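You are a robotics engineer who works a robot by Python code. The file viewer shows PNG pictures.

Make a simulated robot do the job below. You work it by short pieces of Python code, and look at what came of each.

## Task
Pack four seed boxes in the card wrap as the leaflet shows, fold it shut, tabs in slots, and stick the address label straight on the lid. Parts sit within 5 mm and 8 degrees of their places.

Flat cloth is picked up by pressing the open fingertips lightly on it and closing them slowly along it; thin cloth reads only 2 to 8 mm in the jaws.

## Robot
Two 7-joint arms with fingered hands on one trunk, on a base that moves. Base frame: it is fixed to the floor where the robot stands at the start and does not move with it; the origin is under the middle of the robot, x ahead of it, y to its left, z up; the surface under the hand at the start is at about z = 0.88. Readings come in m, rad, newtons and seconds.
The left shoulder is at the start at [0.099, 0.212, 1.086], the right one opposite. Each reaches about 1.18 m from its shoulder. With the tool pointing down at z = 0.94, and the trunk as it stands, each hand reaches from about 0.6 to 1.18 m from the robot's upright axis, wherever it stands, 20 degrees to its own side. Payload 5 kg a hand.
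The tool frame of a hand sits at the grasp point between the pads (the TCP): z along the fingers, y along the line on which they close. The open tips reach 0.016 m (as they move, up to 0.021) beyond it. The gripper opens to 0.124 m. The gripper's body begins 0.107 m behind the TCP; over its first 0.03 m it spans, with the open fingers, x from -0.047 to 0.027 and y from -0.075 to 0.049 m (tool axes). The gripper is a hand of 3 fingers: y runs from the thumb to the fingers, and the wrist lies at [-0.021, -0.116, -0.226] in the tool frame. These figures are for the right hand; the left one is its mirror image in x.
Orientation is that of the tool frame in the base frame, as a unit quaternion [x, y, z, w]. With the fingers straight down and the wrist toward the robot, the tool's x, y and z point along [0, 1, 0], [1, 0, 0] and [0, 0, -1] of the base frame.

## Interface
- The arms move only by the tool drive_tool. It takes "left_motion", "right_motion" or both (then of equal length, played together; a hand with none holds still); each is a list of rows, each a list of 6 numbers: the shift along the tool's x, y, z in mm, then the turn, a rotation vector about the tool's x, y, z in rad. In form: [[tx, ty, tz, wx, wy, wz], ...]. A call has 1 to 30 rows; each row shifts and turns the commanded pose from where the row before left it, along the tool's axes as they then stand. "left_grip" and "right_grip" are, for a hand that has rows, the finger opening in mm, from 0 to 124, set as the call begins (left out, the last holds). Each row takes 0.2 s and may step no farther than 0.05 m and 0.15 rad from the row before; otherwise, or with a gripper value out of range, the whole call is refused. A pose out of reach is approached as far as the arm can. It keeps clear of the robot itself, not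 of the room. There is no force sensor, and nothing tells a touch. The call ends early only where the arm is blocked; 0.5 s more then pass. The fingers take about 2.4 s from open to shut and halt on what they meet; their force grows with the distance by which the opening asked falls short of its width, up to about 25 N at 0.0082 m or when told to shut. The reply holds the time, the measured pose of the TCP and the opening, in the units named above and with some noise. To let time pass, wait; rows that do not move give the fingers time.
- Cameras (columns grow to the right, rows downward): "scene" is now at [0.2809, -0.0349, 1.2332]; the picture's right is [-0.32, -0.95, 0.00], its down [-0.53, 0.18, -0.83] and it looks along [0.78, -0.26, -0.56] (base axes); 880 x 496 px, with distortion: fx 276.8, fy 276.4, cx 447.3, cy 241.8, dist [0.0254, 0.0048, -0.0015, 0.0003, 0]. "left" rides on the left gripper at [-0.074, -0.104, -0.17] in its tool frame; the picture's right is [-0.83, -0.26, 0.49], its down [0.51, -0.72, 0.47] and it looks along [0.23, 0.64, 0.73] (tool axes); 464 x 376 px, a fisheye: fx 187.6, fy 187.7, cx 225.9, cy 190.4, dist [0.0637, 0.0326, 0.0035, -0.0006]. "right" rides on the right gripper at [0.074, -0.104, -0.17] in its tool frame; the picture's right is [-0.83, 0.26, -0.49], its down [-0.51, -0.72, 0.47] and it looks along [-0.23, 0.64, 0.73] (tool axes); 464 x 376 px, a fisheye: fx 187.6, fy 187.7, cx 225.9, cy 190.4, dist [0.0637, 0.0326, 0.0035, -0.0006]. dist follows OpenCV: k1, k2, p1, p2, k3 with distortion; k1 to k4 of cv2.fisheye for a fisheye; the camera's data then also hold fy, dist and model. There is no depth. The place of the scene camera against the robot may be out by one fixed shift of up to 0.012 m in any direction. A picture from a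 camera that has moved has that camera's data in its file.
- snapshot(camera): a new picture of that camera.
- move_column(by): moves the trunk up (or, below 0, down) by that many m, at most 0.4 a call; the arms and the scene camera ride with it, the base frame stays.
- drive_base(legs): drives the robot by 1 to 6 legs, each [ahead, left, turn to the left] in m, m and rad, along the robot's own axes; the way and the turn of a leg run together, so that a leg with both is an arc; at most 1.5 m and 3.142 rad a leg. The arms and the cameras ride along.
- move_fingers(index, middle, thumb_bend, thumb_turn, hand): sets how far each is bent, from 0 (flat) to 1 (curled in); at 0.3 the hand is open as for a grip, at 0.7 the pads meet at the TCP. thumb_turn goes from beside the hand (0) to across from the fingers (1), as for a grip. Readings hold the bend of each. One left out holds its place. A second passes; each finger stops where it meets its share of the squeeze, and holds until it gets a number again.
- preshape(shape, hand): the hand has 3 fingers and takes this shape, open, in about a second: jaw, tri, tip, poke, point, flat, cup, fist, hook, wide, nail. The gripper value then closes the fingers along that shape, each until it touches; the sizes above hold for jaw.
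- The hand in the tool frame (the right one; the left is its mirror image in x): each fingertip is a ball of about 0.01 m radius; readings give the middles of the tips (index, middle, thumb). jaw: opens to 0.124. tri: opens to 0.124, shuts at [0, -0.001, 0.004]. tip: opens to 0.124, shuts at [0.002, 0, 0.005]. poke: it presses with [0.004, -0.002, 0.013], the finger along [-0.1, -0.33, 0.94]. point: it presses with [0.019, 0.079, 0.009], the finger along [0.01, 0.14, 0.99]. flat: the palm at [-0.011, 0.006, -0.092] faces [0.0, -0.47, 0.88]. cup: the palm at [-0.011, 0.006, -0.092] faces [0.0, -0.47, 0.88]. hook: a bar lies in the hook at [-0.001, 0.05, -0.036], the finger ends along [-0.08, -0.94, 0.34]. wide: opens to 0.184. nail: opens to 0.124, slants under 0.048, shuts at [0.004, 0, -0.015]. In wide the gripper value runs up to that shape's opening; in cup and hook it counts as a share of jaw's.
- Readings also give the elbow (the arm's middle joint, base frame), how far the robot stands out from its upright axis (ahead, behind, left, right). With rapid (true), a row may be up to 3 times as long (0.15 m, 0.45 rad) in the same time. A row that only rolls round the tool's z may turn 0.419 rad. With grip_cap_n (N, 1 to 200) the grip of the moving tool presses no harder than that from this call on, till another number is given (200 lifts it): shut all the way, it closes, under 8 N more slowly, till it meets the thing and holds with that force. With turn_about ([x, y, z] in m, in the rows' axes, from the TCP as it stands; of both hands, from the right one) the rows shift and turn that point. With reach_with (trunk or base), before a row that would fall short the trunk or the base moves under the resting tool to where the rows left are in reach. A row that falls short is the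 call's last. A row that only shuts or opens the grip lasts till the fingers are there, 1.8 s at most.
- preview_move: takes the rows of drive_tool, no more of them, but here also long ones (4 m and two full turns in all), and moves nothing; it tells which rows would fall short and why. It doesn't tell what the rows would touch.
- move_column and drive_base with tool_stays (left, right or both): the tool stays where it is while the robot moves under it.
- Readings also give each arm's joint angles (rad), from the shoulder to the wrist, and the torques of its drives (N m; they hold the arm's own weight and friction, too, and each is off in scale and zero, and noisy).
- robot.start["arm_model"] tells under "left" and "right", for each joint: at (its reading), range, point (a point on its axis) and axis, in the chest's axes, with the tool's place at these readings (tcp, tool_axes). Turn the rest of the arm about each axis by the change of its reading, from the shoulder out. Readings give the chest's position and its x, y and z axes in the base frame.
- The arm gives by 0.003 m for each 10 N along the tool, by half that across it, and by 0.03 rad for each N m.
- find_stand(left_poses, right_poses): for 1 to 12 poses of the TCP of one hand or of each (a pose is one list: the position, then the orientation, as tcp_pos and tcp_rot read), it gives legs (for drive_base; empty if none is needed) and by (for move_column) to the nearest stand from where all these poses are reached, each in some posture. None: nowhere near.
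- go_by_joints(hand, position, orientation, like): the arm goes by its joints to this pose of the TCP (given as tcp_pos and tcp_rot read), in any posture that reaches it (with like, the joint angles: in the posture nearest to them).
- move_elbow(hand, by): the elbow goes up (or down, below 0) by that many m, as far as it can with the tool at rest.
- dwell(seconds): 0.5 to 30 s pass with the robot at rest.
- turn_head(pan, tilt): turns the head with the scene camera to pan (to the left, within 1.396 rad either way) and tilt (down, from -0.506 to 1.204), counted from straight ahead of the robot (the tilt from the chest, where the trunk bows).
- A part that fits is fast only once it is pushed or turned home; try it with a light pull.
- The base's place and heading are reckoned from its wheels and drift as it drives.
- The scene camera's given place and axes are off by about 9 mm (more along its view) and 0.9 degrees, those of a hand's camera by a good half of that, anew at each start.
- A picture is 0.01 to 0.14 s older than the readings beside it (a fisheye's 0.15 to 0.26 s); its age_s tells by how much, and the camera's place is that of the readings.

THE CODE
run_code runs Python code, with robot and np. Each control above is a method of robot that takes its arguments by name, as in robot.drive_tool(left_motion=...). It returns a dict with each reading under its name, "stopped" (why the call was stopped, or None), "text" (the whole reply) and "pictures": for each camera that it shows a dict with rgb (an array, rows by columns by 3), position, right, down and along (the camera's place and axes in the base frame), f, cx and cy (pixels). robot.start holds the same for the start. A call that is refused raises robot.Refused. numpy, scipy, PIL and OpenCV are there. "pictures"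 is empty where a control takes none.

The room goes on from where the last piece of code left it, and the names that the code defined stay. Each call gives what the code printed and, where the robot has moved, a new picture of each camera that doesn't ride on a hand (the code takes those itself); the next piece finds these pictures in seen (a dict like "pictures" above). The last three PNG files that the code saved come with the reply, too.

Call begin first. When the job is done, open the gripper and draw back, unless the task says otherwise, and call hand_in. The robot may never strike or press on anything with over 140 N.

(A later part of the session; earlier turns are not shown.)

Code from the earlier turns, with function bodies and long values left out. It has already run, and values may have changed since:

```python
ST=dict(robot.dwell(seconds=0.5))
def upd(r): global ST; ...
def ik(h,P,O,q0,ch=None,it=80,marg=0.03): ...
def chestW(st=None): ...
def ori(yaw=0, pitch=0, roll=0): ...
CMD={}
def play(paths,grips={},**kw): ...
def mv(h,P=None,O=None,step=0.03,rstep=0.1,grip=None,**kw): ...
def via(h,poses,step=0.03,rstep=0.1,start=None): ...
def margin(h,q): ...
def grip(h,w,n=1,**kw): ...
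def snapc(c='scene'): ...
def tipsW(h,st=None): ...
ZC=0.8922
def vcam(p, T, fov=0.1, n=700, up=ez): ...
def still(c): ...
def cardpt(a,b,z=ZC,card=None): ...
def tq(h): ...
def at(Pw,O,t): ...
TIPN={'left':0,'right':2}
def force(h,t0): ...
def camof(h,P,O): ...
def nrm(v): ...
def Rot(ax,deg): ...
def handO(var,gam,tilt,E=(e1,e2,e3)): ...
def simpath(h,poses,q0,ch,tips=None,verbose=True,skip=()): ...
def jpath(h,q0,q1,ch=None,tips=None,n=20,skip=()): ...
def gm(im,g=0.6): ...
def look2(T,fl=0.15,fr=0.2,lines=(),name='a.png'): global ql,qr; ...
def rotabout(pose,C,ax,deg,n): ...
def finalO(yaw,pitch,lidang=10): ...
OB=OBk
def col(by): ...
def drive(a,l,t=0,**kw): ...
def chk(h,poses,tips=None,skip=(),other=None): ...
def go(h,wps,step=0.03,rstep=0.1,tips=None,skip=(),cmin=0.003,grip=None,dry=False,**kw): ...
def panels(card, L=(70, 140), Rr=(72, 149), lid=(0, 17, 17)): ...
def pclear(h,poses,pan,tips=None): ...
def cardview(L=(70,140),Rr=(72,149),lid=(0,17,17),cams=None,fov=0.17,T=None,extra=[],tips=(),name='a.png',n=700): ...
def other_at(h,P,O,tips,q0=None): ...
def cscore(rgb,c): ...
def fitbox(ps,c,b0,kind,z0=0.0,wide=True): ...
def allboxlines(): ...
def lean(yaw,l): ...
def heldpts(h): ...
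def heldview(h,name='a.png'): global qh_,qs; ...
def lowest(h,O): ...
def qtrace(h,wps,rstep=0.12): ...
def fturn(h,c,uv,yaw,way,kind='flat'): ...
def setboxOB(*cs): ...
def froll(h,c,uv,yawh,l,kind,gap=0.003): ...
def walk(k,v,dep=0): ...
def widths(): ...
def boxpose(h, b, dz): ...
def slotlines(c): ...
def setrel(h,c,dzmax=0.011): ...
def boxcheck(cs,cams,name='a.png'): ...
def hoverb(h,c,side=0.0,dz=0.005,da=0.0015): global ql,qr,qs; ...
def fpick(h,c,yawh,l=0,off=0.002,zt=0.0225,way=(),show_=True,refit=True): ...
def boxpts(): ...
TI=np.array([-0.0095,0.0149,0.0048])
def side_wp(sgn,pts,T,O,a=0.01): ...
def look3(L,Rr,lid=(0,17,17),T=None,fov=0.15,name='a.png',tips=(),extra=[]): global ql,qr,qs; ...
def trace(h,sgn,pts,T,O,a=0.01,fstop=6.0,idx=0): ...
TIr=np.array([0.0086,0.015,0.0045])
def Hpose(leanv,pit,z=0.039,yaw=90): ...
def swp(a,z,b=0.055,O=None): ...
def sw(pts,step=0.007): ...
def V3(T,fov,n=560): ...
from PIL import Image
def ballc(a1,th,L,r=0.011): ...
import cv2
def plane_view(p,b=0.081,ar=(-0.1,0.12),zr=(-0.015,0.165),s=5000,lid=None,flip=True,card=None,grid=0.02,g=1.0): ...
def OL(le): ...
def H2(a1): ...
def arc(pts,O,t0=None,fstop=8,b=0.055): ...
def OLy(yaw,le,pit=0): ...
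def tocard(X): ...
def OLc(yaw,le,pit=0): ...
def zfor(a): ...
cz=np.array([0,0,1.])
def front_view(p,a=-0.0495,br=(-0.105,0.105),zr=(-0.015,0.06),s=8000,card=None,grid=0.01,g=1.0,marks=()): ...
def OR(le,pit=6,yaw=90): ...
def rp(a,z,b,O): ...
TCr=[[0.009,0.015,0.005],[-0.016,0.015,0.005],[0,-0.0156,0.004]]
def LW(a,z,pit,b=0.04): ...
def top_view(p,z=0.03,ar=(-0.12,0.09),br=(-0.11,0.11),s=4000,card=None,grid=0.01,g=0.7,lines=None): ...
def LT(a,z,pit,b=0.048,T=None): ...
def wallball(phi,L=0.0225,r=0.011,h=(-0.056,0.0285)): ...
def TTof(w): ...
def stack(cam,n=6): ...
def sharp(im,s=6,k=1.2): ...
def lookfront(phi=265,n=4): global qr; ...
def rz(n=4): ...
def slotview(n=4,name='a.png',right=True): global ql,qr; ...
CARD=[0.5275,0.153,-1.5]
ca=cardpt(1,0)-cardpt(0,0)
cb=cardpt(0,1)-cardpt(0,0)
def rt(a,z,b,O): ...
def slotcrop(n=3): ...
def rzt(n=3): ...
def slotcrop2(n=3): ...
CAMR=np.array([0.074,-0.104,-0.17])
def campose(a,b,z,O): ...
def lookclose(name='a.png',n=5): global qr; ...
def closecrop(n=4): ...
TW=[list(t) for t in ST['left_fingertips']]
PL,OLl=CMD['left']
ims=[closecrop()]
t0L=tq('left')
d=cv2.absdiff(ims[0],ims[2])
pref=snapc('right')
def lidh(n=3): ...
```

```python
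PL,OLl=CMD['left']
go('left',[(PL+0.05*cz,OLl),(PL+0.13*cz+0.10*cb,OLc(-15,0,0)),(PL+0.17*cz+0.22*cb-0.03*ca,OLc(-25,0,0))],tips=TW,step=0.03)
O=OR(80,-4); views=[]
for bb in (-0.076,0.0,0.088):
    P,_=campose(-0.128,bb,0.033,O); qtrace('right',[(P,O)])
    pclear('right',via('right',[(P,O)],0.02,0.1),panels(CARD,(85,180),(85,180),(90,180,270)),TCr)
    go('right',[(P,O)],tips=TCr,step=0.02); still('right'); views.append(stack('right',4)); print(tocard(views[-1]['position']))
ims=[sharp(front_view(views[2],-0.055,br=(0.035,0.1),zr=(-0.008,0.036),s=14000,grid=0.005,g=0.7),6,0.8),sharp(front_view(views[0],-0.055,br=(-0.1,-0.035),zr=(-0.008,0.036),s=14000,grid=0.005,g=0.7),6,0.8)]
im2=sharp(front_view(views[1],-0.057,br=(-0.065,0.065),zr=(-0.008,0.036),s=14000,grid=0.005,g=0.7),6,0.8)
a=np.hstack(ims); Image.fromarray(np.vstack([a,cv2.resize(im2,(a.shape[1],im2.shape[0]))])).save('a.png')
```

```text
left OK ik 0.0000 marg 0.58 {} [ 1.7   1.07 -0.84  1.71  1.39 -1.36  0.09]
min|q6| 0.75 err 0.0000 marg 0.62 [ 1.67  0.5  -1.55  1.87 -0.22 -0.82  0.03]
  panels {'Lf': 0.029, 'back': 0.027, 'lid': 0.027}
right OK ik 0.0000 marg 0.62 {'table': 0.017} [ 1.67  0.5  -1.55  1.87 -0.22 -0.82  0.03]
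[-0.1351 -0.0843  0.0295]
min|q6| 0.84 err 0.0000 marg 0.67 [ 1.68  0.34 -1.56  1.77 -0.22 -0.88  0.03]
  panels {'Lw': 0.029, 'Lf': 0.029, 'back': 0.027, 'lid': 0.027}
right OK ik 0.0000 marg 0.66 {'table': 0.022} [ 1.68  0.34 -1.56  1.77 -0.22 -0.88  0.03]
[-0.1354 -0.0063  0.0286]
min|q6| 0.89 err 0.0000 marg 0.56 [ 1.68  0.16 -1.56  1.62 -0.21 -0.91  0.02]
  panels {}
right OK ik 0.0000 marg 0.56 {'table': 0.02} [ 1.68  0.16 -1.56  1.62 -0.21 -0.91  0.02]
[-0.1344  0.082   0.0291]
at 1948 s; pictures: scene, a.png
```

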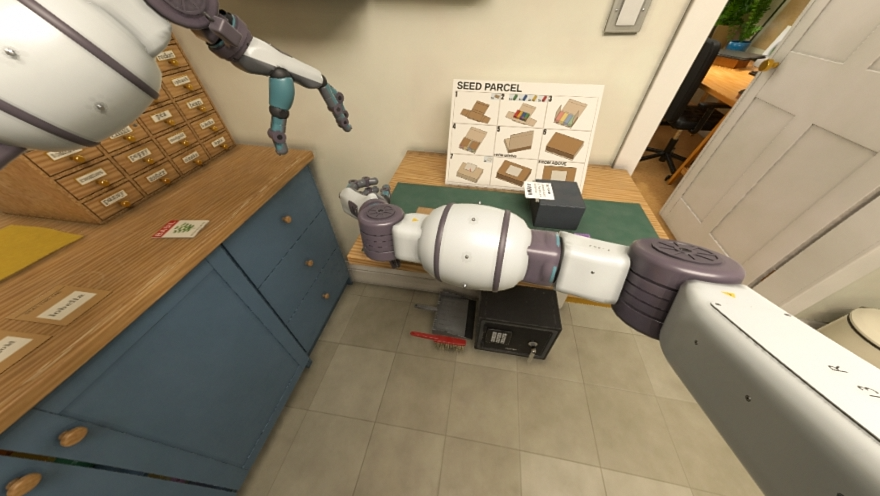

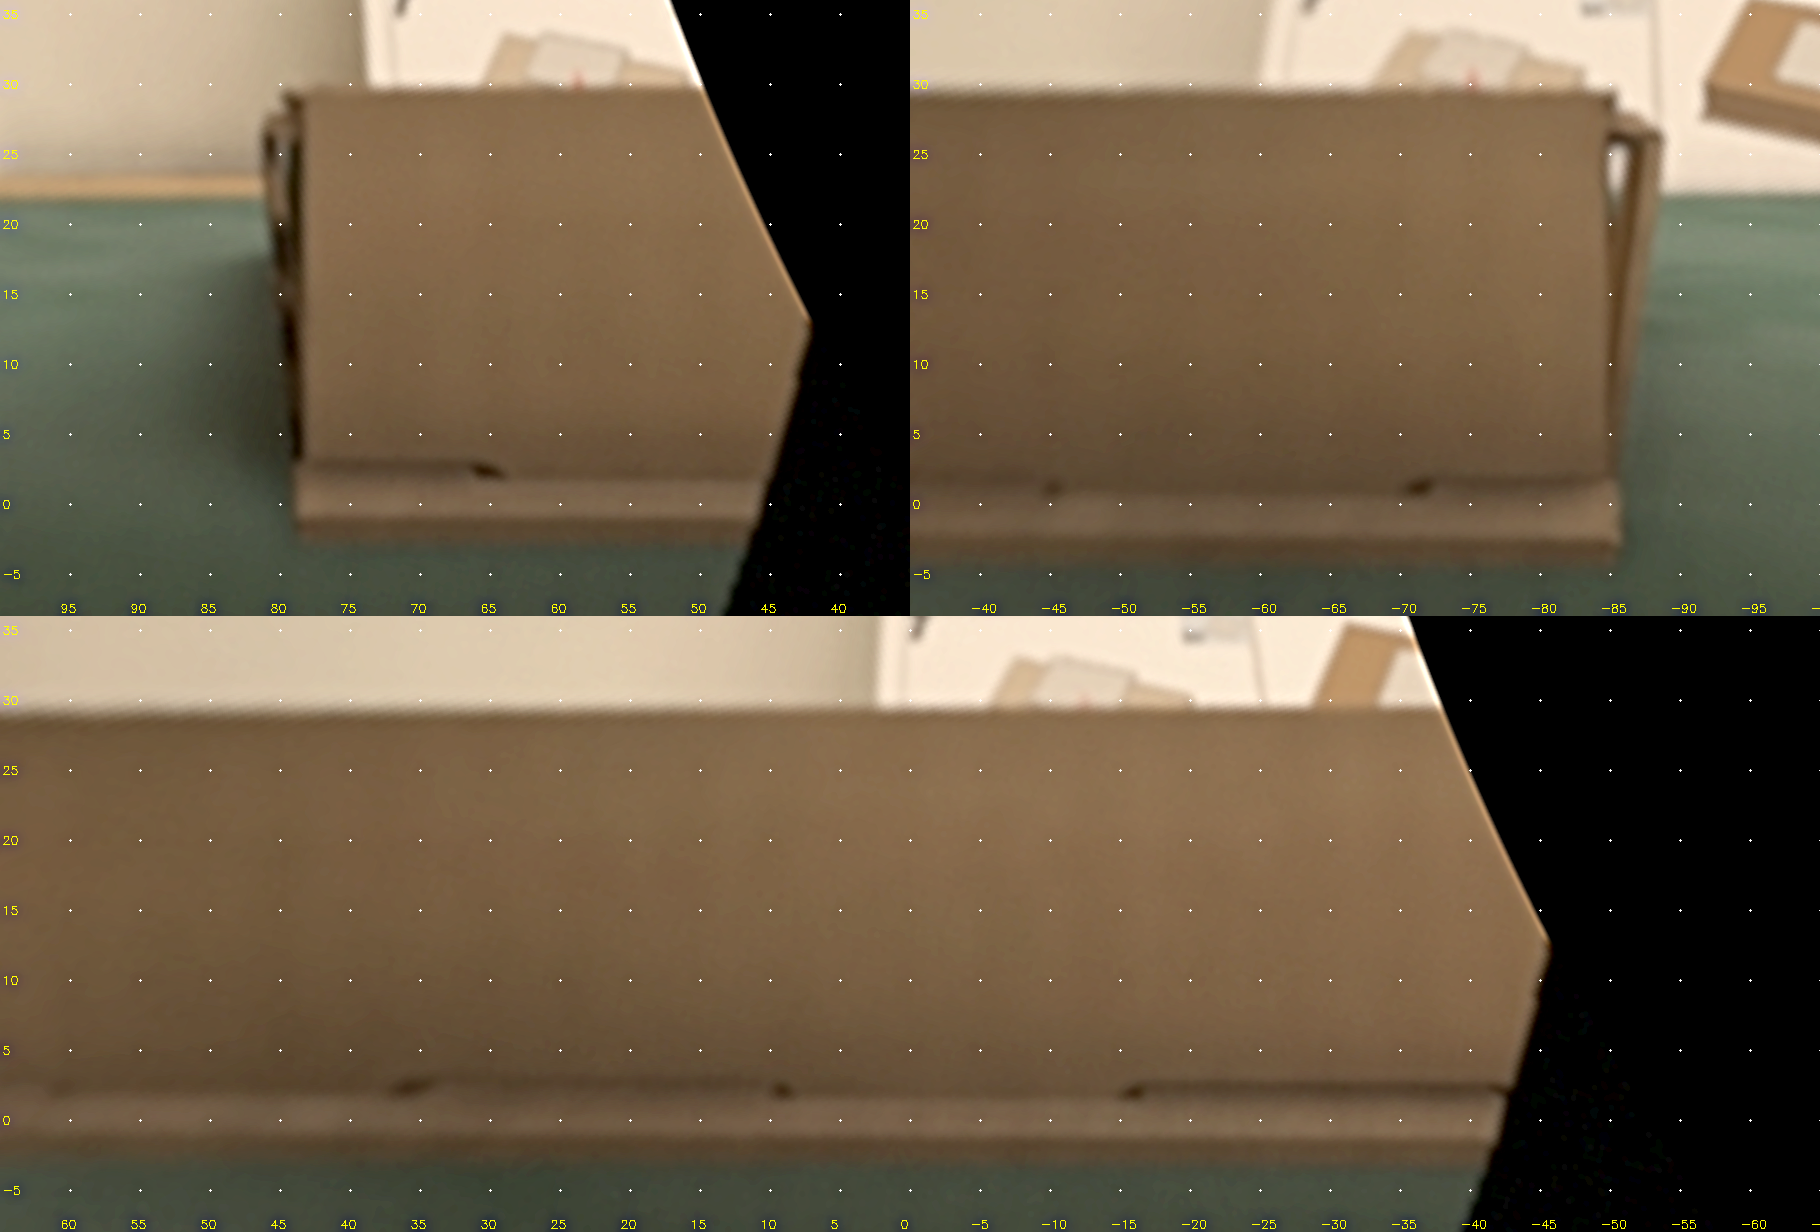

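```python
CARD=[0.529,0.151,-2.5]; ca=cardpt(1,0)-cardpt(0,0); cb=cardpt(0,1)-cardpt(0,0)
def OE(sgn,le=15,yaw=0): return Rot([0,0,1],CARD[2])@Rot([1,0,0],-sgn*le)@ori(yaw,0)   # sgn +1 left hand, leaning left
print((OE(1)@[0,0,-1]).round(2),(OE(-1)@[0,0,-1]).round(2))
def ep(h,b,z,a=0.0,O=None):
    sg=1 if h=='left' else -1; return at(cardpt(a,sg*b,ZC+z),OE(sg,15,-sg*10) if O is None else O,np.array(TI if h=='left' else TIr))
PR,ORr=CMD['right']; O=OR(80,-4)
P1,_=campose(-0.128,-0.10,0.07,O)
wR=[(PR+0.04*cz,ORr),(P1,O),rp(0.0,0.14,-0.08,OR(45,0,75)),rp(0.0,0.14,-0.11,OR(15,0,45)),ep('right',0.115,0.12),ep('right',0.108,0.021)]
qtrace('right',wR); go('right',wR,tips=TCr,dry=True,skip=('table',)); pclear('right',via('right',wR,0.02,0.1),panels(CARD,(85,180),(85,180),(90,180,270)),TCr)
print(OB)
```

```text
[0.01 0.26 0.97] [-0.01 -0.26  0.97]
min|q6| 0.78 err 0.0000 marg 0.43 [ 1.66  0.74 -1.32  1.95  0.79 -1.12  1.21]
right OK ik 0.0000 marg 0.43 {} [ 1.66  0.74 -1.32  1.95  0.79 -1.12  1.21]
  panels {'Rw': 0.014, 'Rf': 0.014, 'lid': 0.017}
{'table': ((0.41, -0.42, 0.84), (1.05, 0.37, 0.8895)), 'disp': ((0.588, -0.19, 0.88), (0.72, -0.072, 0.966)), 'label': ((0.61, -0.115, 0.962), (0.69, -0.042, 0.97)), 'lupin': ((0.454, -0.204, 0.88), (0.556, -0.165, 0.915)), 'counter': ((-1, 0.71, 0.75), (1.1, 1.5, 0.88)), 'floor': ((-3, -3, -1), (3, 3, 0)), 'cab': ((-1, 0.73, 0), (1.1, 1.5, 0.88)), 'safe': ((0.62, -0.35, 0), (1.0, 0.4, 0.3))}
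at 1948 s; pictures: none, as the robot has not moved
```

```python
go('right',wR[:-1]+[ep('right',0.11,0.05)],tips=TCr,step=0.03,rstep=0.09)
upd(robot.preshape(shape='jaw',hand='left')); grip('left',10,10,grip_cap_n=200); print(ST['left_fingertips'])
TCl=[list(t) for t in ST['left_fingertips']]
wL=[ep('left',0.13,0.12),ep('left',0.11,0.05)]
qtrace('left',wL); go('left',wL,tips=TCl,step=0.03,rstep=0.09)
for h in ('left','right'):
    go(h,[ep(h,0.108,0.0195)],tips=TCl if h=='left' else TCr,step=0.01,skip=('table',)); print(tocard(tipsW(h)))
ql=still('left'); qr=snapc('right'); qs=snapc()
Image.fromarray(np.hstack([top_view(ql,z=0.029,br=(-0.115,0.115),ar=(-0.09,0.08)),top_view(qr,z=0.029,br=(-0.115,0.115),ar=(-0.09,0.08))])).save('a.png')
```

```text
right OK ik 0.0000 marg 0.43 {'table': 0.035} [ 1.7   0.75 -1.3   1.96  0.83 -1.15  1.2 ]
[[-0.0092, 0.014, 0.0053], [0.015, 0.0143, 0.0054], [0.0, -0.0161, 0.0031]]
min|q6| 1.05 err 0.0000 marg 0.60 [ 1.42  1.   -0.93  1.91  1.1  -1.05  0.68]
left OK ik 0.0000 marg 0.60 {'table': 0.035} [ 1.42  1.   -0.93  1.91  1.1  -1.05  0.68]
left OK ik 0.0001 marg 0.62 {} [ 1.38  0.99 -0.94  1.89  1.06 -1.01  0.67]
[[-0.0025  0.1084  0.0192]
 [ 0.0021  0.1313  0.0129]
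 [-0.0305  0.1229  0.0176]]
right OK ik 0.0001 marg 0.56 {} [ 1.66  0.74 -1.32  1.94  0.78 -1.12  1.21]
[[-0.0009 -0.1097  0.0195]
 [ 0.0039 -0.1315  0.0135]
 [-0.0287 -0.1229  0.0172]]
at 1966 s; pictures: scene, a.png
```

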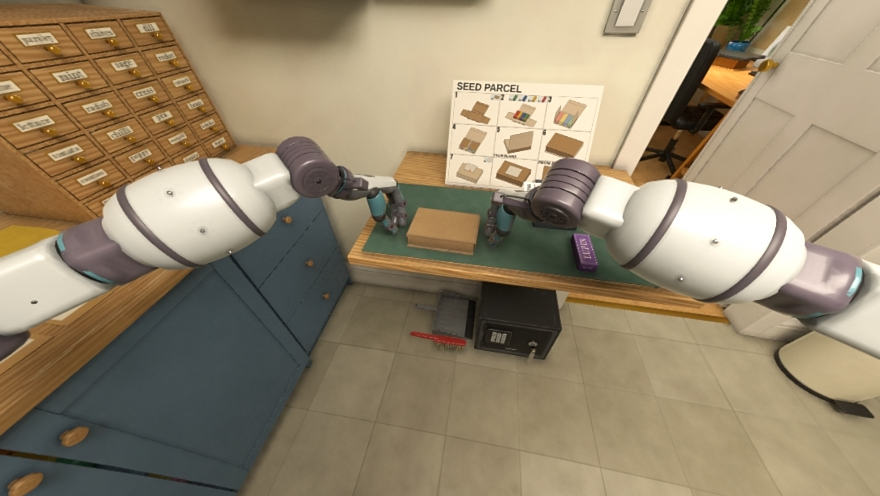

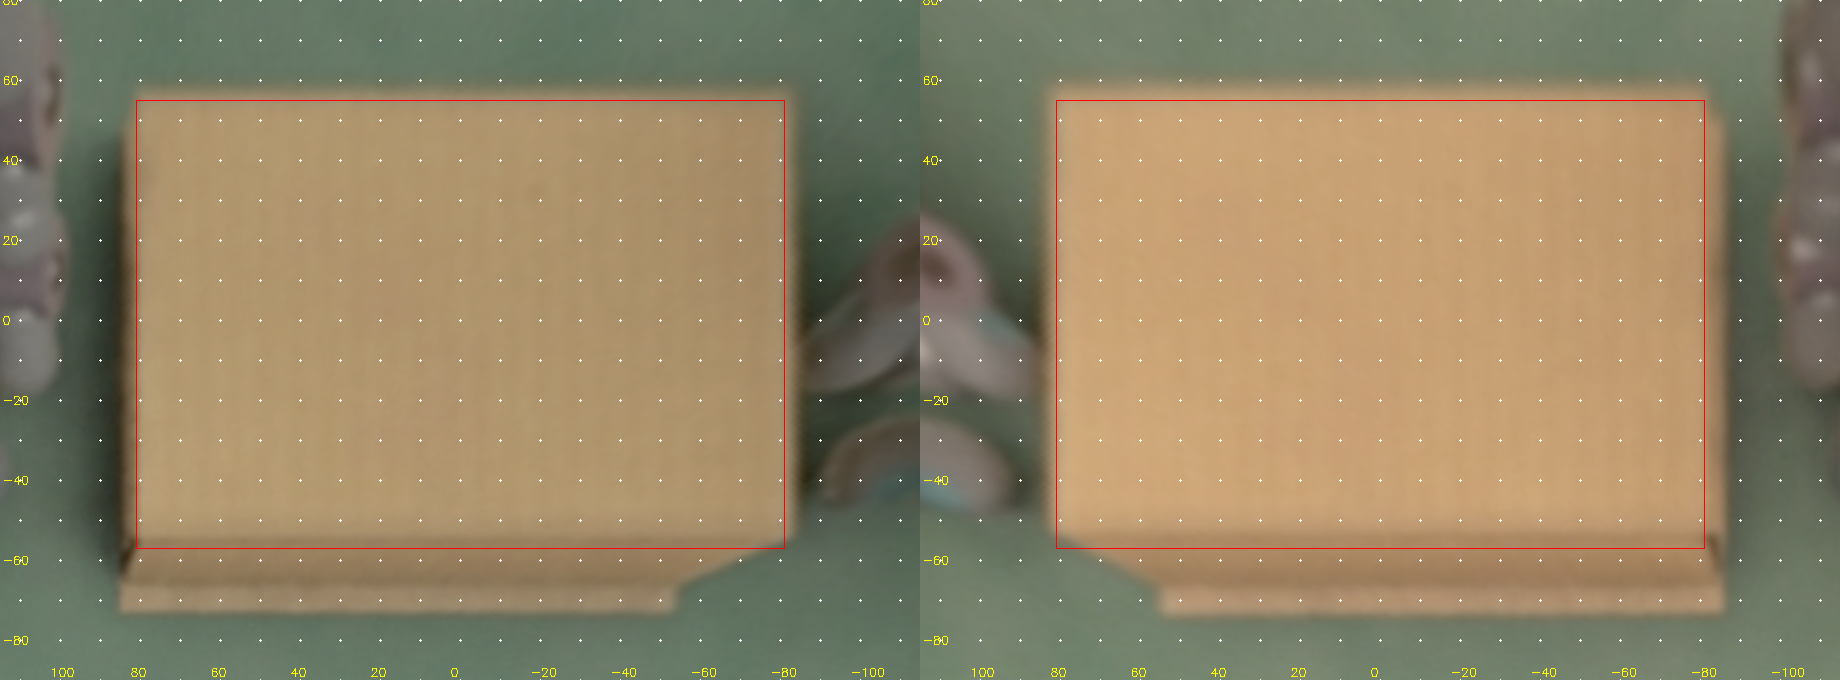

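```python
TIPN['left']=0; TIPN['right']=0
def both(bl,br,z=0.0195,a=0.002): return play({'left':[ep('left',bl,z,a)],'right':[ep('right',br,z,a)]})
both(0.103,0.102); both(0.099,0.098); both(0.098,0.097)
t0L=tq('left'); t0R=tq('right')
for b in np.arange(0.0965,0.082,-0.0013):
    both(b,b-0.001); fl=force('left',t0L); fr=force('right',t0R)
    print(round(b,4),tocard(tipsW('left'))[0],tocard(tipsW('right'))[0],fl.round(1),fr.round(1))
    if fl@cb>4 and -fr@cb>3 or fl@cb>3 and -fr@cb>4: break
ql=still('left'); qr=snapc('right')
Image.fromarray(np.hstack([top_view(ql,z=0.029,br=(-0.115,0.115),ar=(-0.09,0.08)),top_view(qr,z=0.029,br=(-0.115,0.115),ar=(-0.09,0.08))])).save('a.png')
```

```text
0.0965 [-0.0001  0.0982  0.0189] [ 0.0011 -0.0974  0.0213] [0.2 0.4 0. ] [-0.5 -0.6  0.8]
0.0952 [0.0007 0.0967 0.0198] [ 0.0007 -0.0964  0.0215] [ 0.6  0.3 -0.3] [ 0.4 -0.5  0. ]
0.0939 [-0.0004  0.095   0.0196] [ 0.0023 -0.0945  0.0202] [ 0.4  0.4 -0.6] [-0.4 -0.3  0.5]
0.0926 [-0.0004  0.0941  0.0209] [ 0.0014 -0.0929  0.0222] [ 0.4  0.  -0.6] [-0.2 -1.3  0.3]
0.0913 [-0.0016  0.093   0.0215] [ 0.0027 -0.0919  0.0203] [ 1.   0.9 -0.2] [ 0.1 -1.1 -0.4]
0.09 [-0.0013  0.0921  0.0203] [ 0.0025 -0.0913  0.0207] [0.3 1.1 0.2] [-0.7 -1.3  1. ]
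0.0887 [-0.001   0.0906  0.0201] [ 0.0015 -0.0883  0.0214] [ 0.7  1.7 -0.3] [-0.4 -2.3  0.1]
0.0874 [-0.0014  0.0914  0.0211] [ 0.0003 -0.0858  0.0207] [-0.3  2.7  0.1] [-0.4 -3.1  0.5]
0.0861 [-0.0002  0.0896  0.0195] [ 0.0017 -0.0881  0.0206] [ 0.4  5.1 -0.3] [ 0.6 -5.  -0.1]
at 1974 s; pictures: scene, a.png
```

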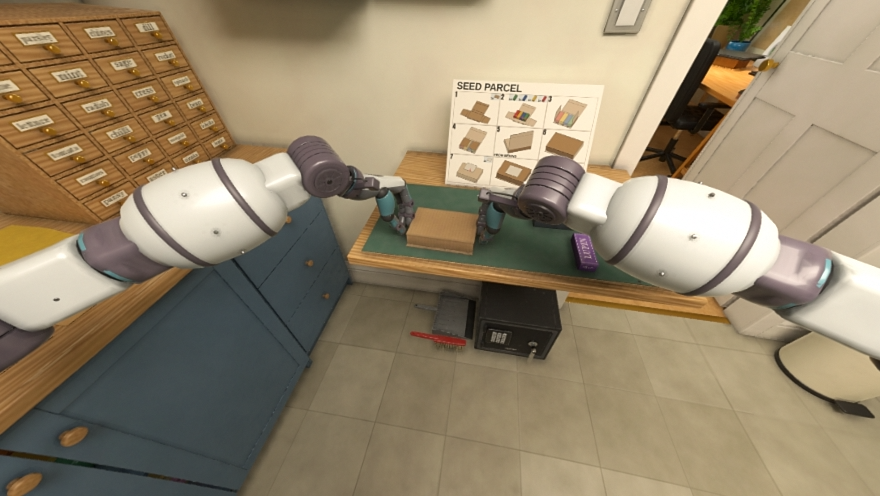

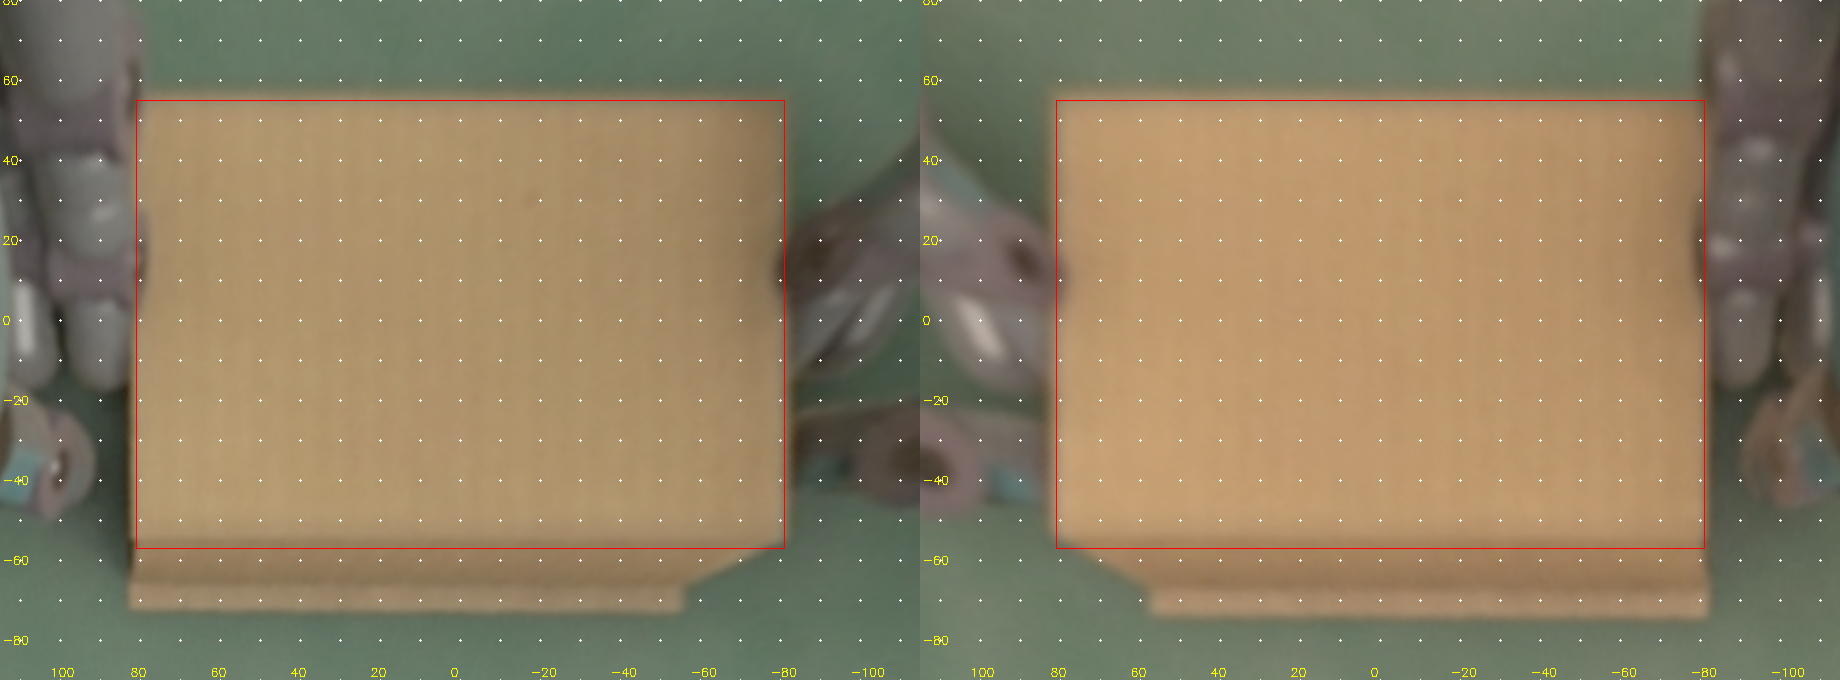

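```python
upd(robot.dwell(seconds=6))
for b in (0.089,0.092,0.096,0.102,0.108): both(b,b)
ql=still('left'); ql=stack('left',4); qr=stack('right',4); print(tocard(ql['position']),tocard(qr['position']))
Image.fromarray(np.hstack([sharp(top_view(ql,z=0.029,br=(0.055,0.105),ar=(-0.078,0.066),s=8000,grid=0.005,lines=[]),5,0.8),sharp(top_view(qr,z=0.029,br=(-0.105,-0.055),ar=(-0.078,0.066),s=8000,grid=0.005,lines=[]),5,0.8)])).save('a.png')
```

```text
[-0.1199  0.1126  0.1979] [-0.1331 -0.1099  0.2076]
at 1984 s; pictures: scene, a.png
```

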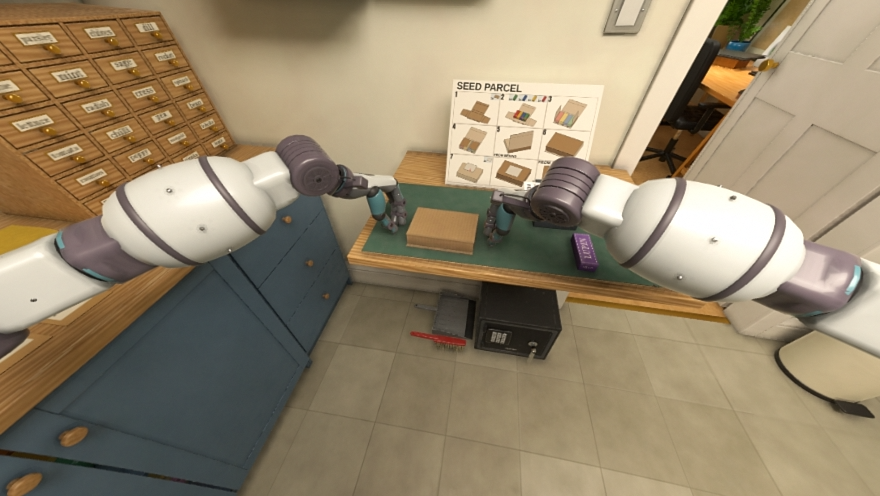

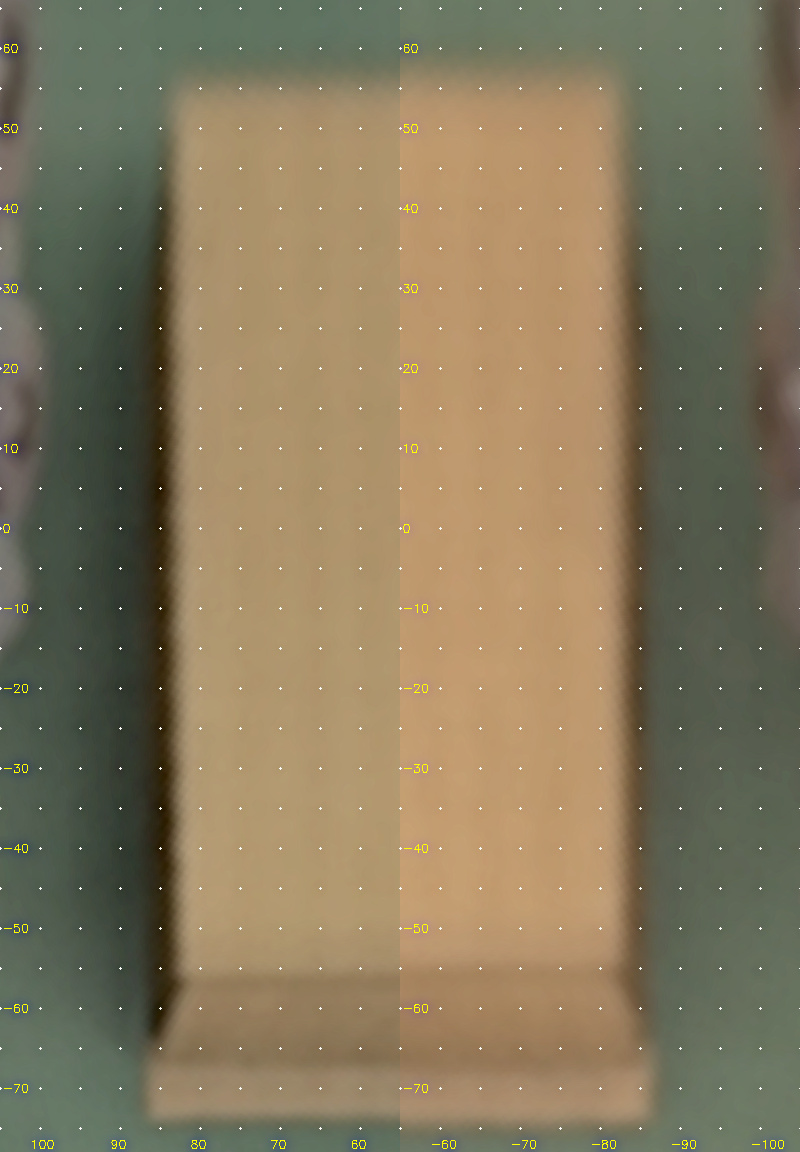

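```python
for h in ('left','right'): go(h,[ep(h,0.115,0.06),ep(h,0.12,0.13)],tips=TCl if h=='left' else TCr,step=0.03,skip=('table',))
CAML=np.array([-0.074,-0.104,-0.17])
def camW(h,X,O): return (np.array(X,float)-O@(CAMR if h=='right' else CAML),O)
O=ori(0,42); w=[camW('right',(0.53,-0.06,1.14),ori(0,30)),camW('right',(0.535,-0.075,1.085),O)]
print(w[-1][0]); qtrace('right',w); go('right',w,tips=TCr,step=0.03)
qr=still('right'); qr=stack('right',4)
Image.fromarray(qr['rgb']).resize((1392,1128),Image.BICUBIC).save('a.png')
Image.fromarray(sharp(vcam(qr,np.array([0.8,-0.03,0.95]),0.24,1500)['rgb'][400:1100],4,0.7)).save('b.png')
```

```text
left OK ik 0.0000 marg 0.60 {} [ 1.52  1.01 -0.88  1.91  1.19 -1.16  0.66]
right OK ik 0.0000 marg 0.53 {} [ 1.79  0.76 -1.24  1.98  0.95 -1.24  1.16]
[ 0.72603926 -0.149       1.02825496]
min|q6| 0.87 err 0.0000 marg 0.55 [ 1.65  0.8  -1.24  1.69  0.04 -0.87  1.32]
right OK ik 0.0000 marg 0.55 {'disp': 0.038} [ 1.65  0.8  -1.24  1.69  0.04 -0.87  1.31]
at 1990 s; pictures: scene, a.png, b.png
```

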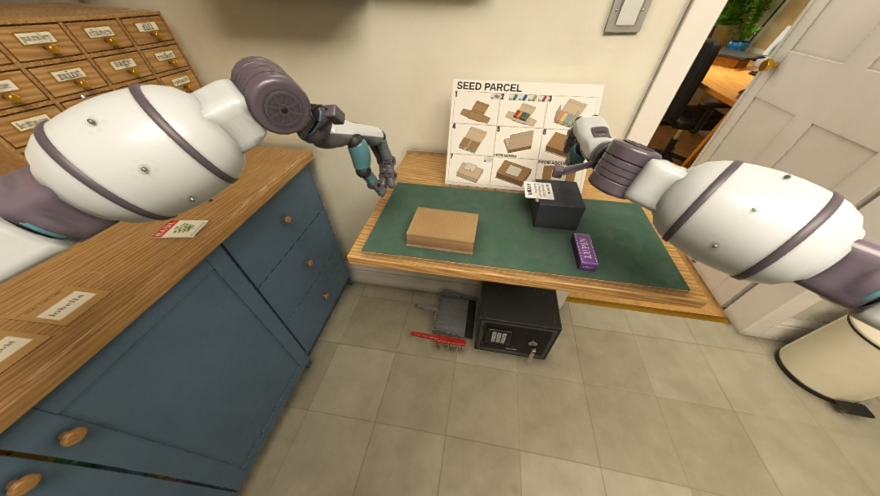

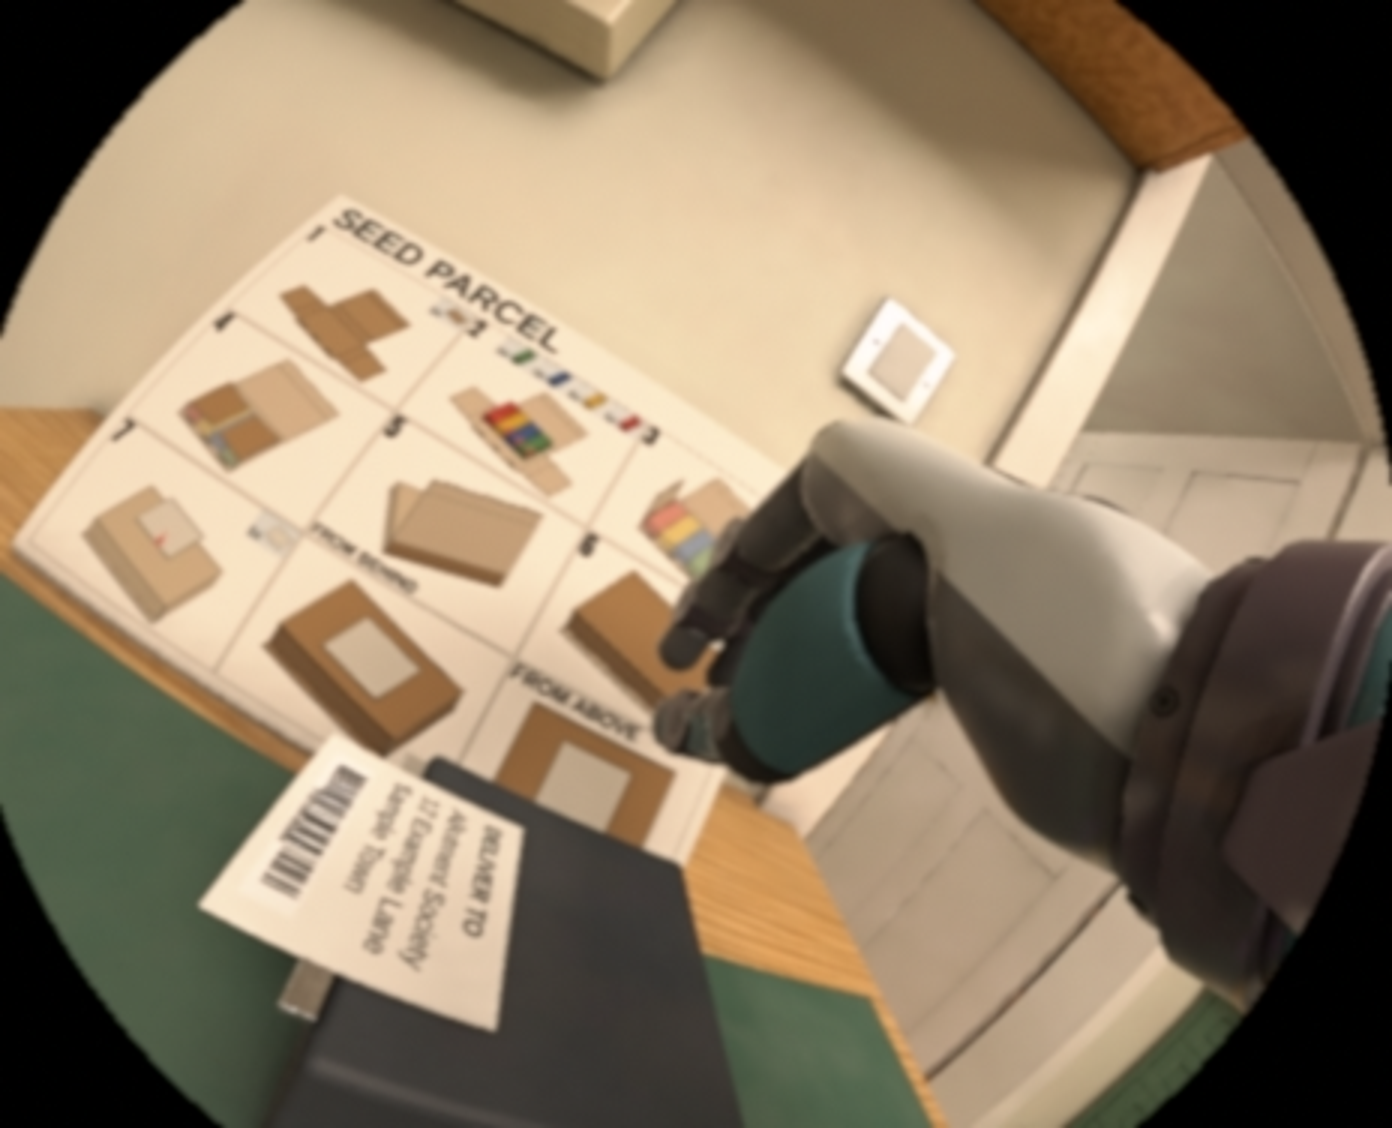

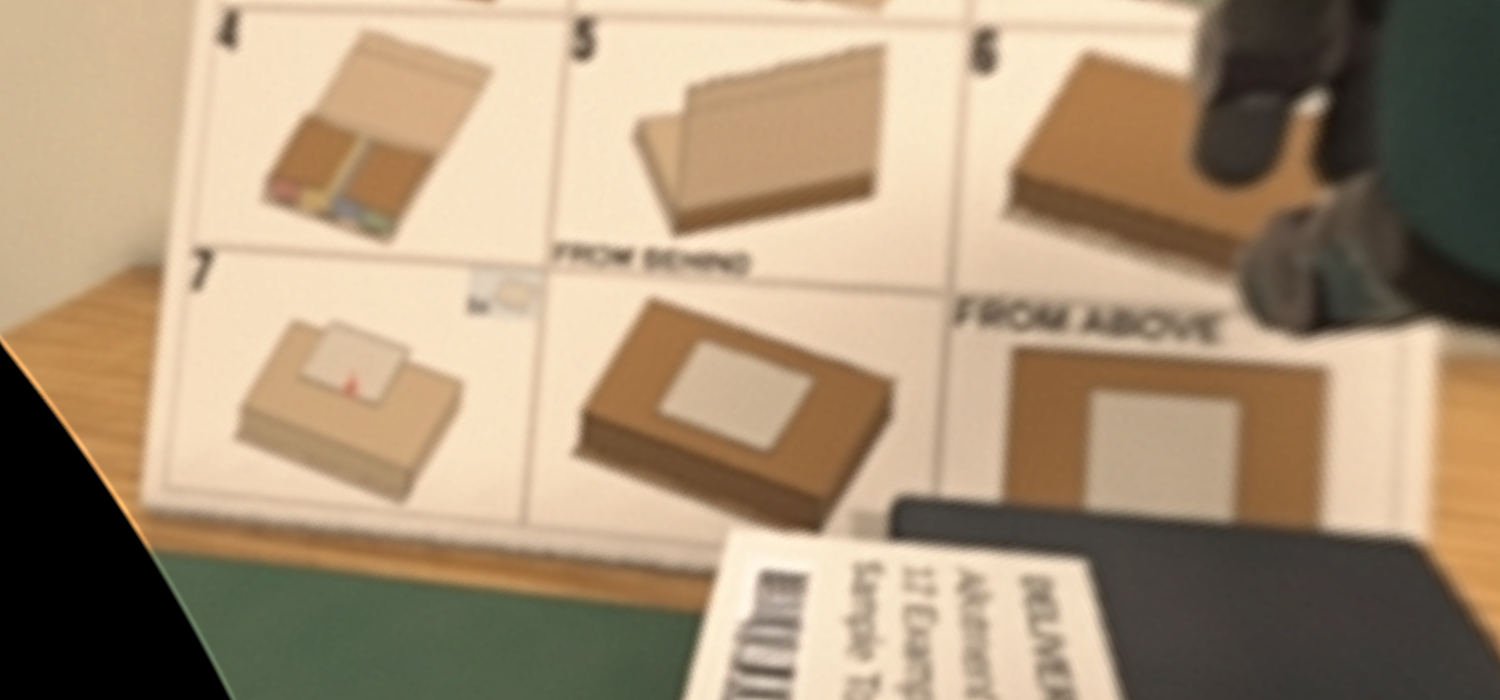

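```python
lab1=qr
go('right',[camW('right',(0.56,-0.10,1.16),ori(0,30)),camW('right',(0.66,-0.105,1.17),ori(0,15))],tips=TCr,step=0.03,dry=True)
P,O=camW('right',(0.66,-0.105,1.17),ori(0,15)); print(P)
P,O=camW('right',(0.625,-0.10,1.175),ori(0,3)); print(P)
go('right',[camW('right',(0.55,-0.09,1.16),ori(0,25)),(P,O)],tips=TCr,step=0.03)
still('right'); lab2=stack('right',4)
go('right',[camW('right',(0.50,-0.25,1.25),ori(10,10))],tips=TCr,step=0.04)
# left camera from the left side
O=ori(-75,40); P,_=camW('left',(0.60,0.17,1.04),O); print(P)
w=[camW('left',(0.5,0.27,1.17),ori(-40,15)),(P+[0,0.02,0.05],O),(P,O)]; qtrace('left',w); go('left',w,tips=TCl,dry=True)
LAB=[0.649,-0.079,0.0]
ims=[top_view(p,z=0.966-ZC,card=LAB,ar=(-0.08,0.09),br=(-0.06,0.06),s=5000,lines=[],g=1.0) for p in (lab1,lab2,snapc())]
Image.fromarray(np.hstack(ims)).save('a.png')
Image.fromarray(sharp(vcam(lab2,np.array([0.79,-0.15,0.93]),0.09,900)['rgb'],4,0.7)).save('b.png')
```

```text
right OK ik 0.0000 marg 0.83 {'leaf': 0.018} [ 1.93  0.62 -1.35  1.2   0.86 -0.92  0.72]
[ 0.80445552 -0.179       1.03270979]
[ 0.73775458 -0.174       1.01067592]
right OK ik 0.0000 marg 0.82 {'disp': 0.029} [ 1.92  0.66 -1.34  1.3   1.   -1.12  0.69]
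right OK ik 0.0000 marg 0.89 {} [ 1.92  1.02 -1.23  1.6   1.19 -1.04  0.43]
[0.72038043 0.00664815 0.97662236]
min|q6| 0.89 err 0.0000 marg 0.65 [ 1.55  0.25 -0.71  0.89  1.93 -1.03 -1.23]
left OK ik 0.0000 marg 0.65 {'label': 0.032} [ 1.55  0.25 -0.7   0.89  1.93 -1.03 -1.23]
at 1995 s; pictures: scene, a.png, b.png
```

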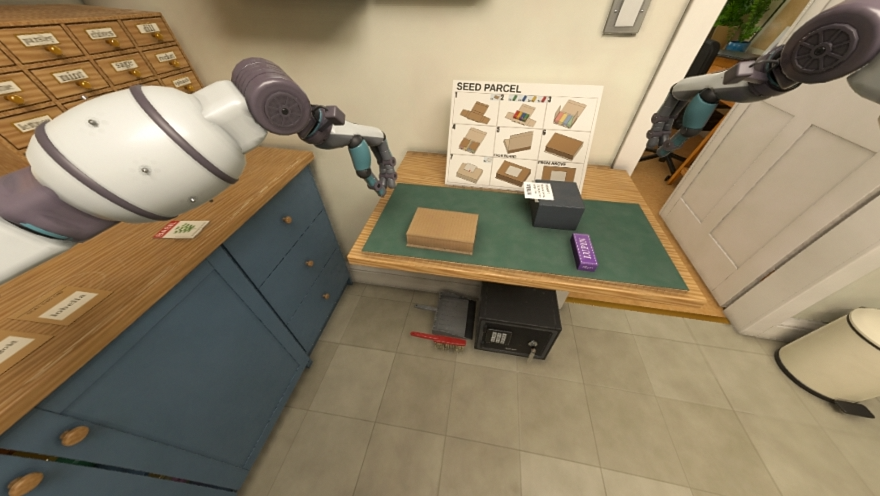

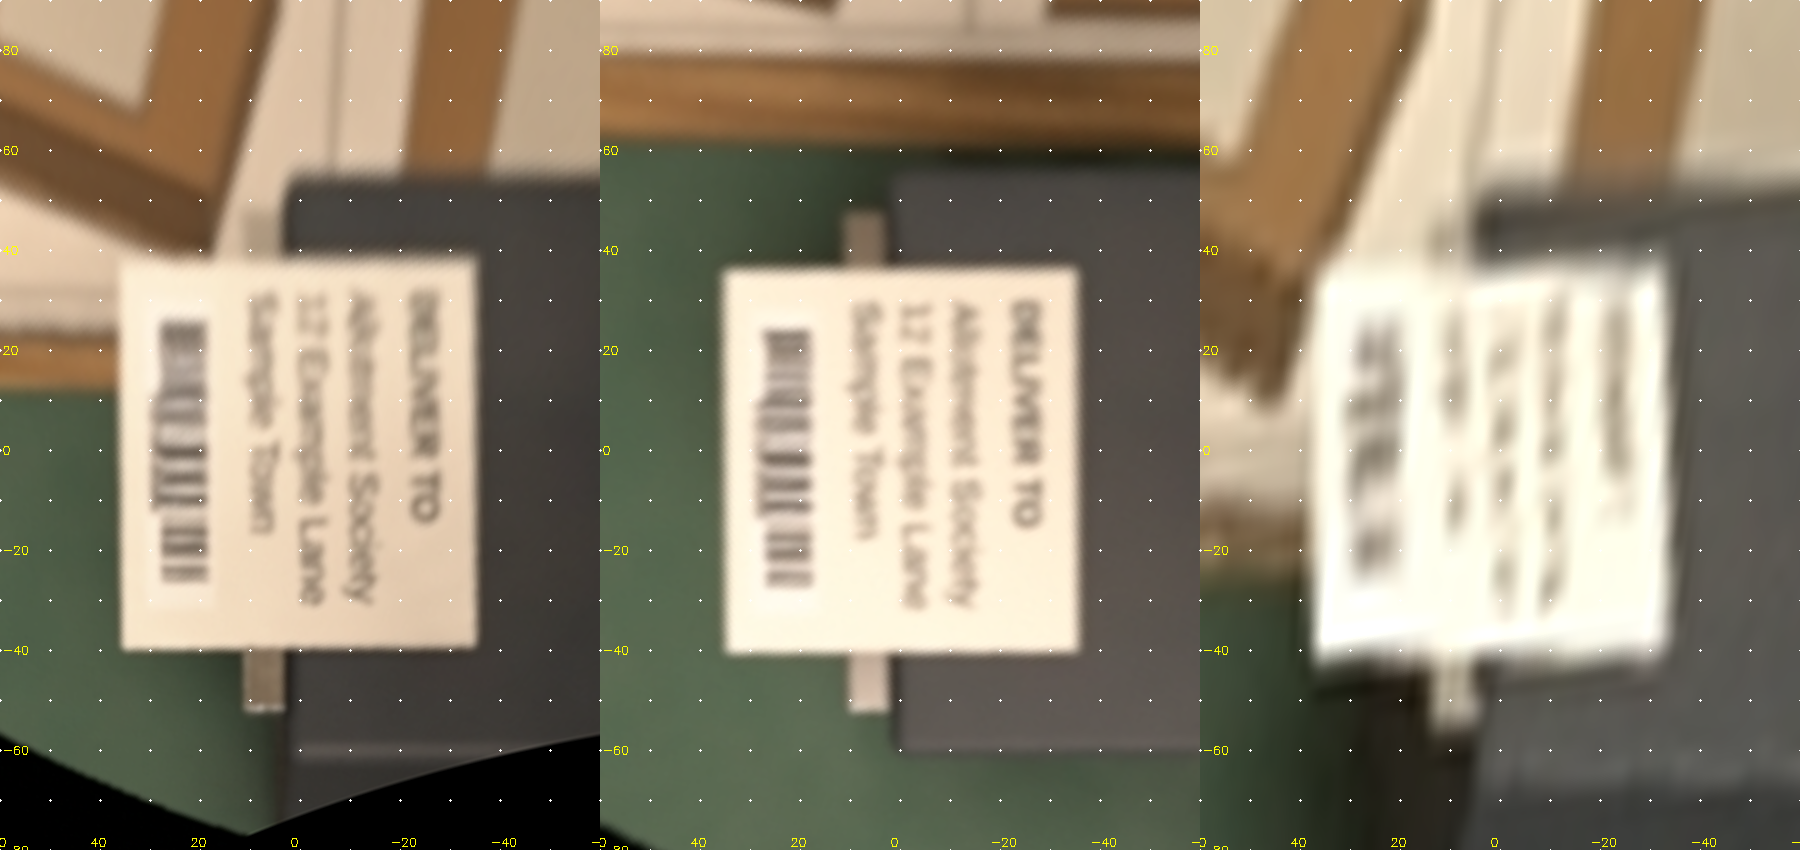

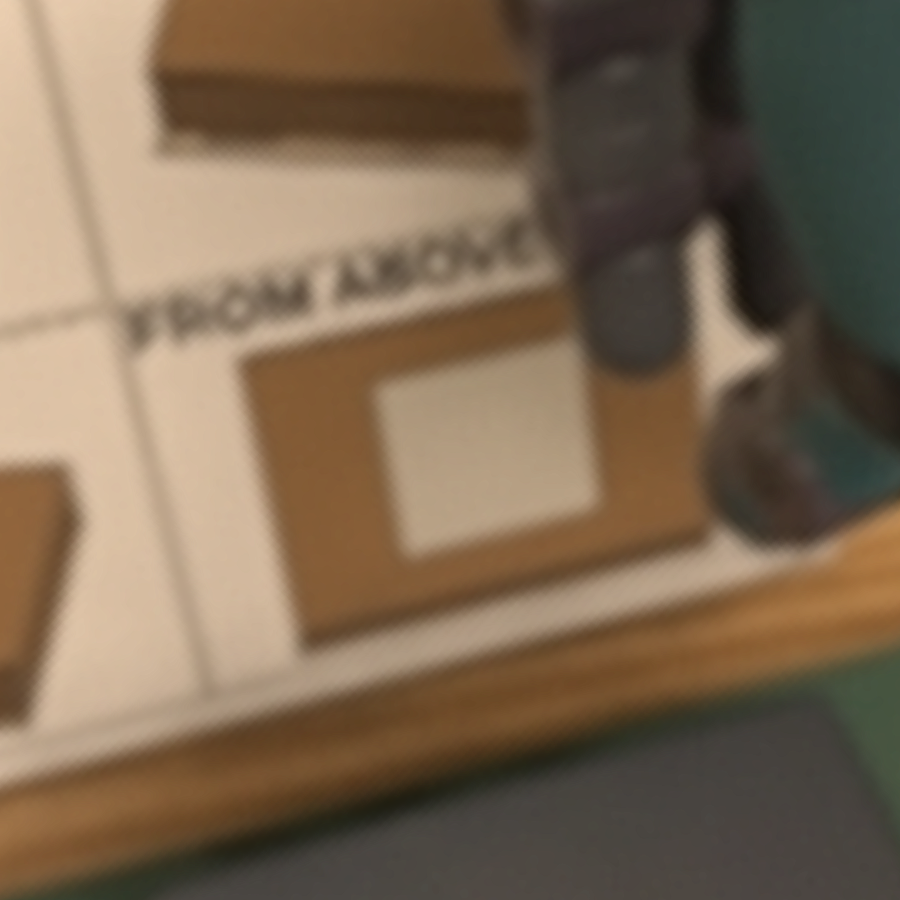

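```python
print([np.round(j['range'],2) for j in robot.start['arm_model']['left']['joints']] if 'joints' in robot.start['arm_model']['left'] else robot.start['arm_model']['left'])
def OF(psi,t,roll=0):
    p,t=np.radians([psi,t]); z=np.array([np.cos(t)*np.cos(p),np.cos(t)*np.sin(p),-np.sin(t)]); y=np.array([-np.sin(t)*np.cos(p),-np.sin(t)*np.sin(p),-np.cos(t)])
    return np.c_[np.cross(y,z),y,z]@Rot([0,0,1],roll)
rng=np.random.default_rng(0); ch=chestW()
def sols(h,P,O,n=60):
    out=[]
    for _ in range(n):
        q0=np.array(ST[h+'_joint angles'])+rng.normal(0,1,7)*[0.3,0.3,0.5,0.4,2,1.2,2]
        q,e=ik(h,np.array(P,float),O,q0,ch,marg=0.05)
        if e<0.001 and not any(np.abs(q-o).max()<0.7 for o in out): out.append(q)
    return out
for nm,P,O in (('pick',(0.648,-0.05,0.966),OF(-90,0)),('mid',(0.58,0.05,1.05),OF(-45,20)),('place',(0.51,0.151,0.957),OF(-2.5,35))):
    print(nm)
    for q in sols('left',P,O): print('  ',q.round(2),round(margin('left',q),2))
```

```text
{'at': [1.95233, 0.39951, -0.61052, 1.69576, 0.73531, -2.0101, 0.68487], 'range': [[-1.15192, 2.96706], [-0.40143, 2.56563], [-2.56563, 2.56563], [0.03491, 2.51327], [-2.86234, 2.86234], [-2.00713, 2.00713], [-3.00197, 3.00197]], 'point': [[0.02, 0.1279, 0.0], [0.02, 0.2117, 0.0], [0.1427, 0.2675, 0.0492], [0.4255, 0.3788, 0.1944], [0.4267, 0.3094, 0.3226], [0.3655, 0.1375, 0.5611], [0.4181, 0.1375, 0.5451]], 'axis': [[0.0, -1.0, 0.0], [-0.3723, 0.0, 0.9281], [-0.855, -0.3889, -0.343], [0.5092, -0.7548, -0.4135], [0.2039, 0.5725, -0.7941], [-0.1832, -0.7745, -0.6055], [-0.9571, 0.0, 0.2897]], 'slides': [False, False, False, False, False, False, False], 'tcp': [0.592, 0.1161, 0.4473], 'tool_axes': [[0.0, 1.0, 0.0001], [0.8074, 0.0, 0.59], [0.59, 0.0001, -0.8074]]}
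pick
   [ 1.65  0.39 -1.15  1.15  1.91 -1.11  2.07] 0.79
   [ 2.1   0.39 -2.01  1.15  2.81 -0.79  1.68] 0.05
   [ 2.3   0.23 -2.49  1.15  0.34  0.79 -1.84] 0.08
   [ 2.08  0.4  -1.97  1.15 -0.38  0.79 -1.43] 0.59
   [ 1.57  0.35 -0.97  1.15 -1.38  1.2  -1.05] 0.75
   [ 1.35  0.06 -0.33  1.15  1.18 -1.58  2.05] 0.43
   [ 2.3   0.23 -2.48  1.15 -2.81 -0.79  1.3 ] 0.05
   [ 1.35 -0.33  0.34  1.15  0.48 -1.9   1.76] 0.07
mid
   [ 1.55  0.53 -0.88  1.83  1.06 -1.49 -2.9 ] 0.1
   [ 2.21  0.68 -1.76  1.83 -1.72  0.92  0.45] 0.68
   [ 1.22  0.04 -0.28  1.83  0.54 -1.95  2.95] 0.05
   [ 2.35  0.64 -1.95  1.83  1.5  -0.79 -2.67] 0.33
   [ 1.65  0.59 -1.02  1.83 -2.01  1.39  0.3 ] 0.62
   [ 2.73  0.39 -2.5   1.83 -1.23  0.35  0.36] 0.07
place
   [ 2.    0.69 -1.61  1.96 -1.94  1.41  1.26] 0.56
   [ 1.87  0.69 -1.46  1.96  1.14 -1.51 -1.92] 0.5
   [ 2.58  0.47 -2.35  1.96  1.49 -0.86 -1.74] 0.22
   [ 1.38  0.49 -0.83  1.96 -2.34  1.92  0.94] 0.09
at 1995 s; pictures: none, as the robot has not moved
```

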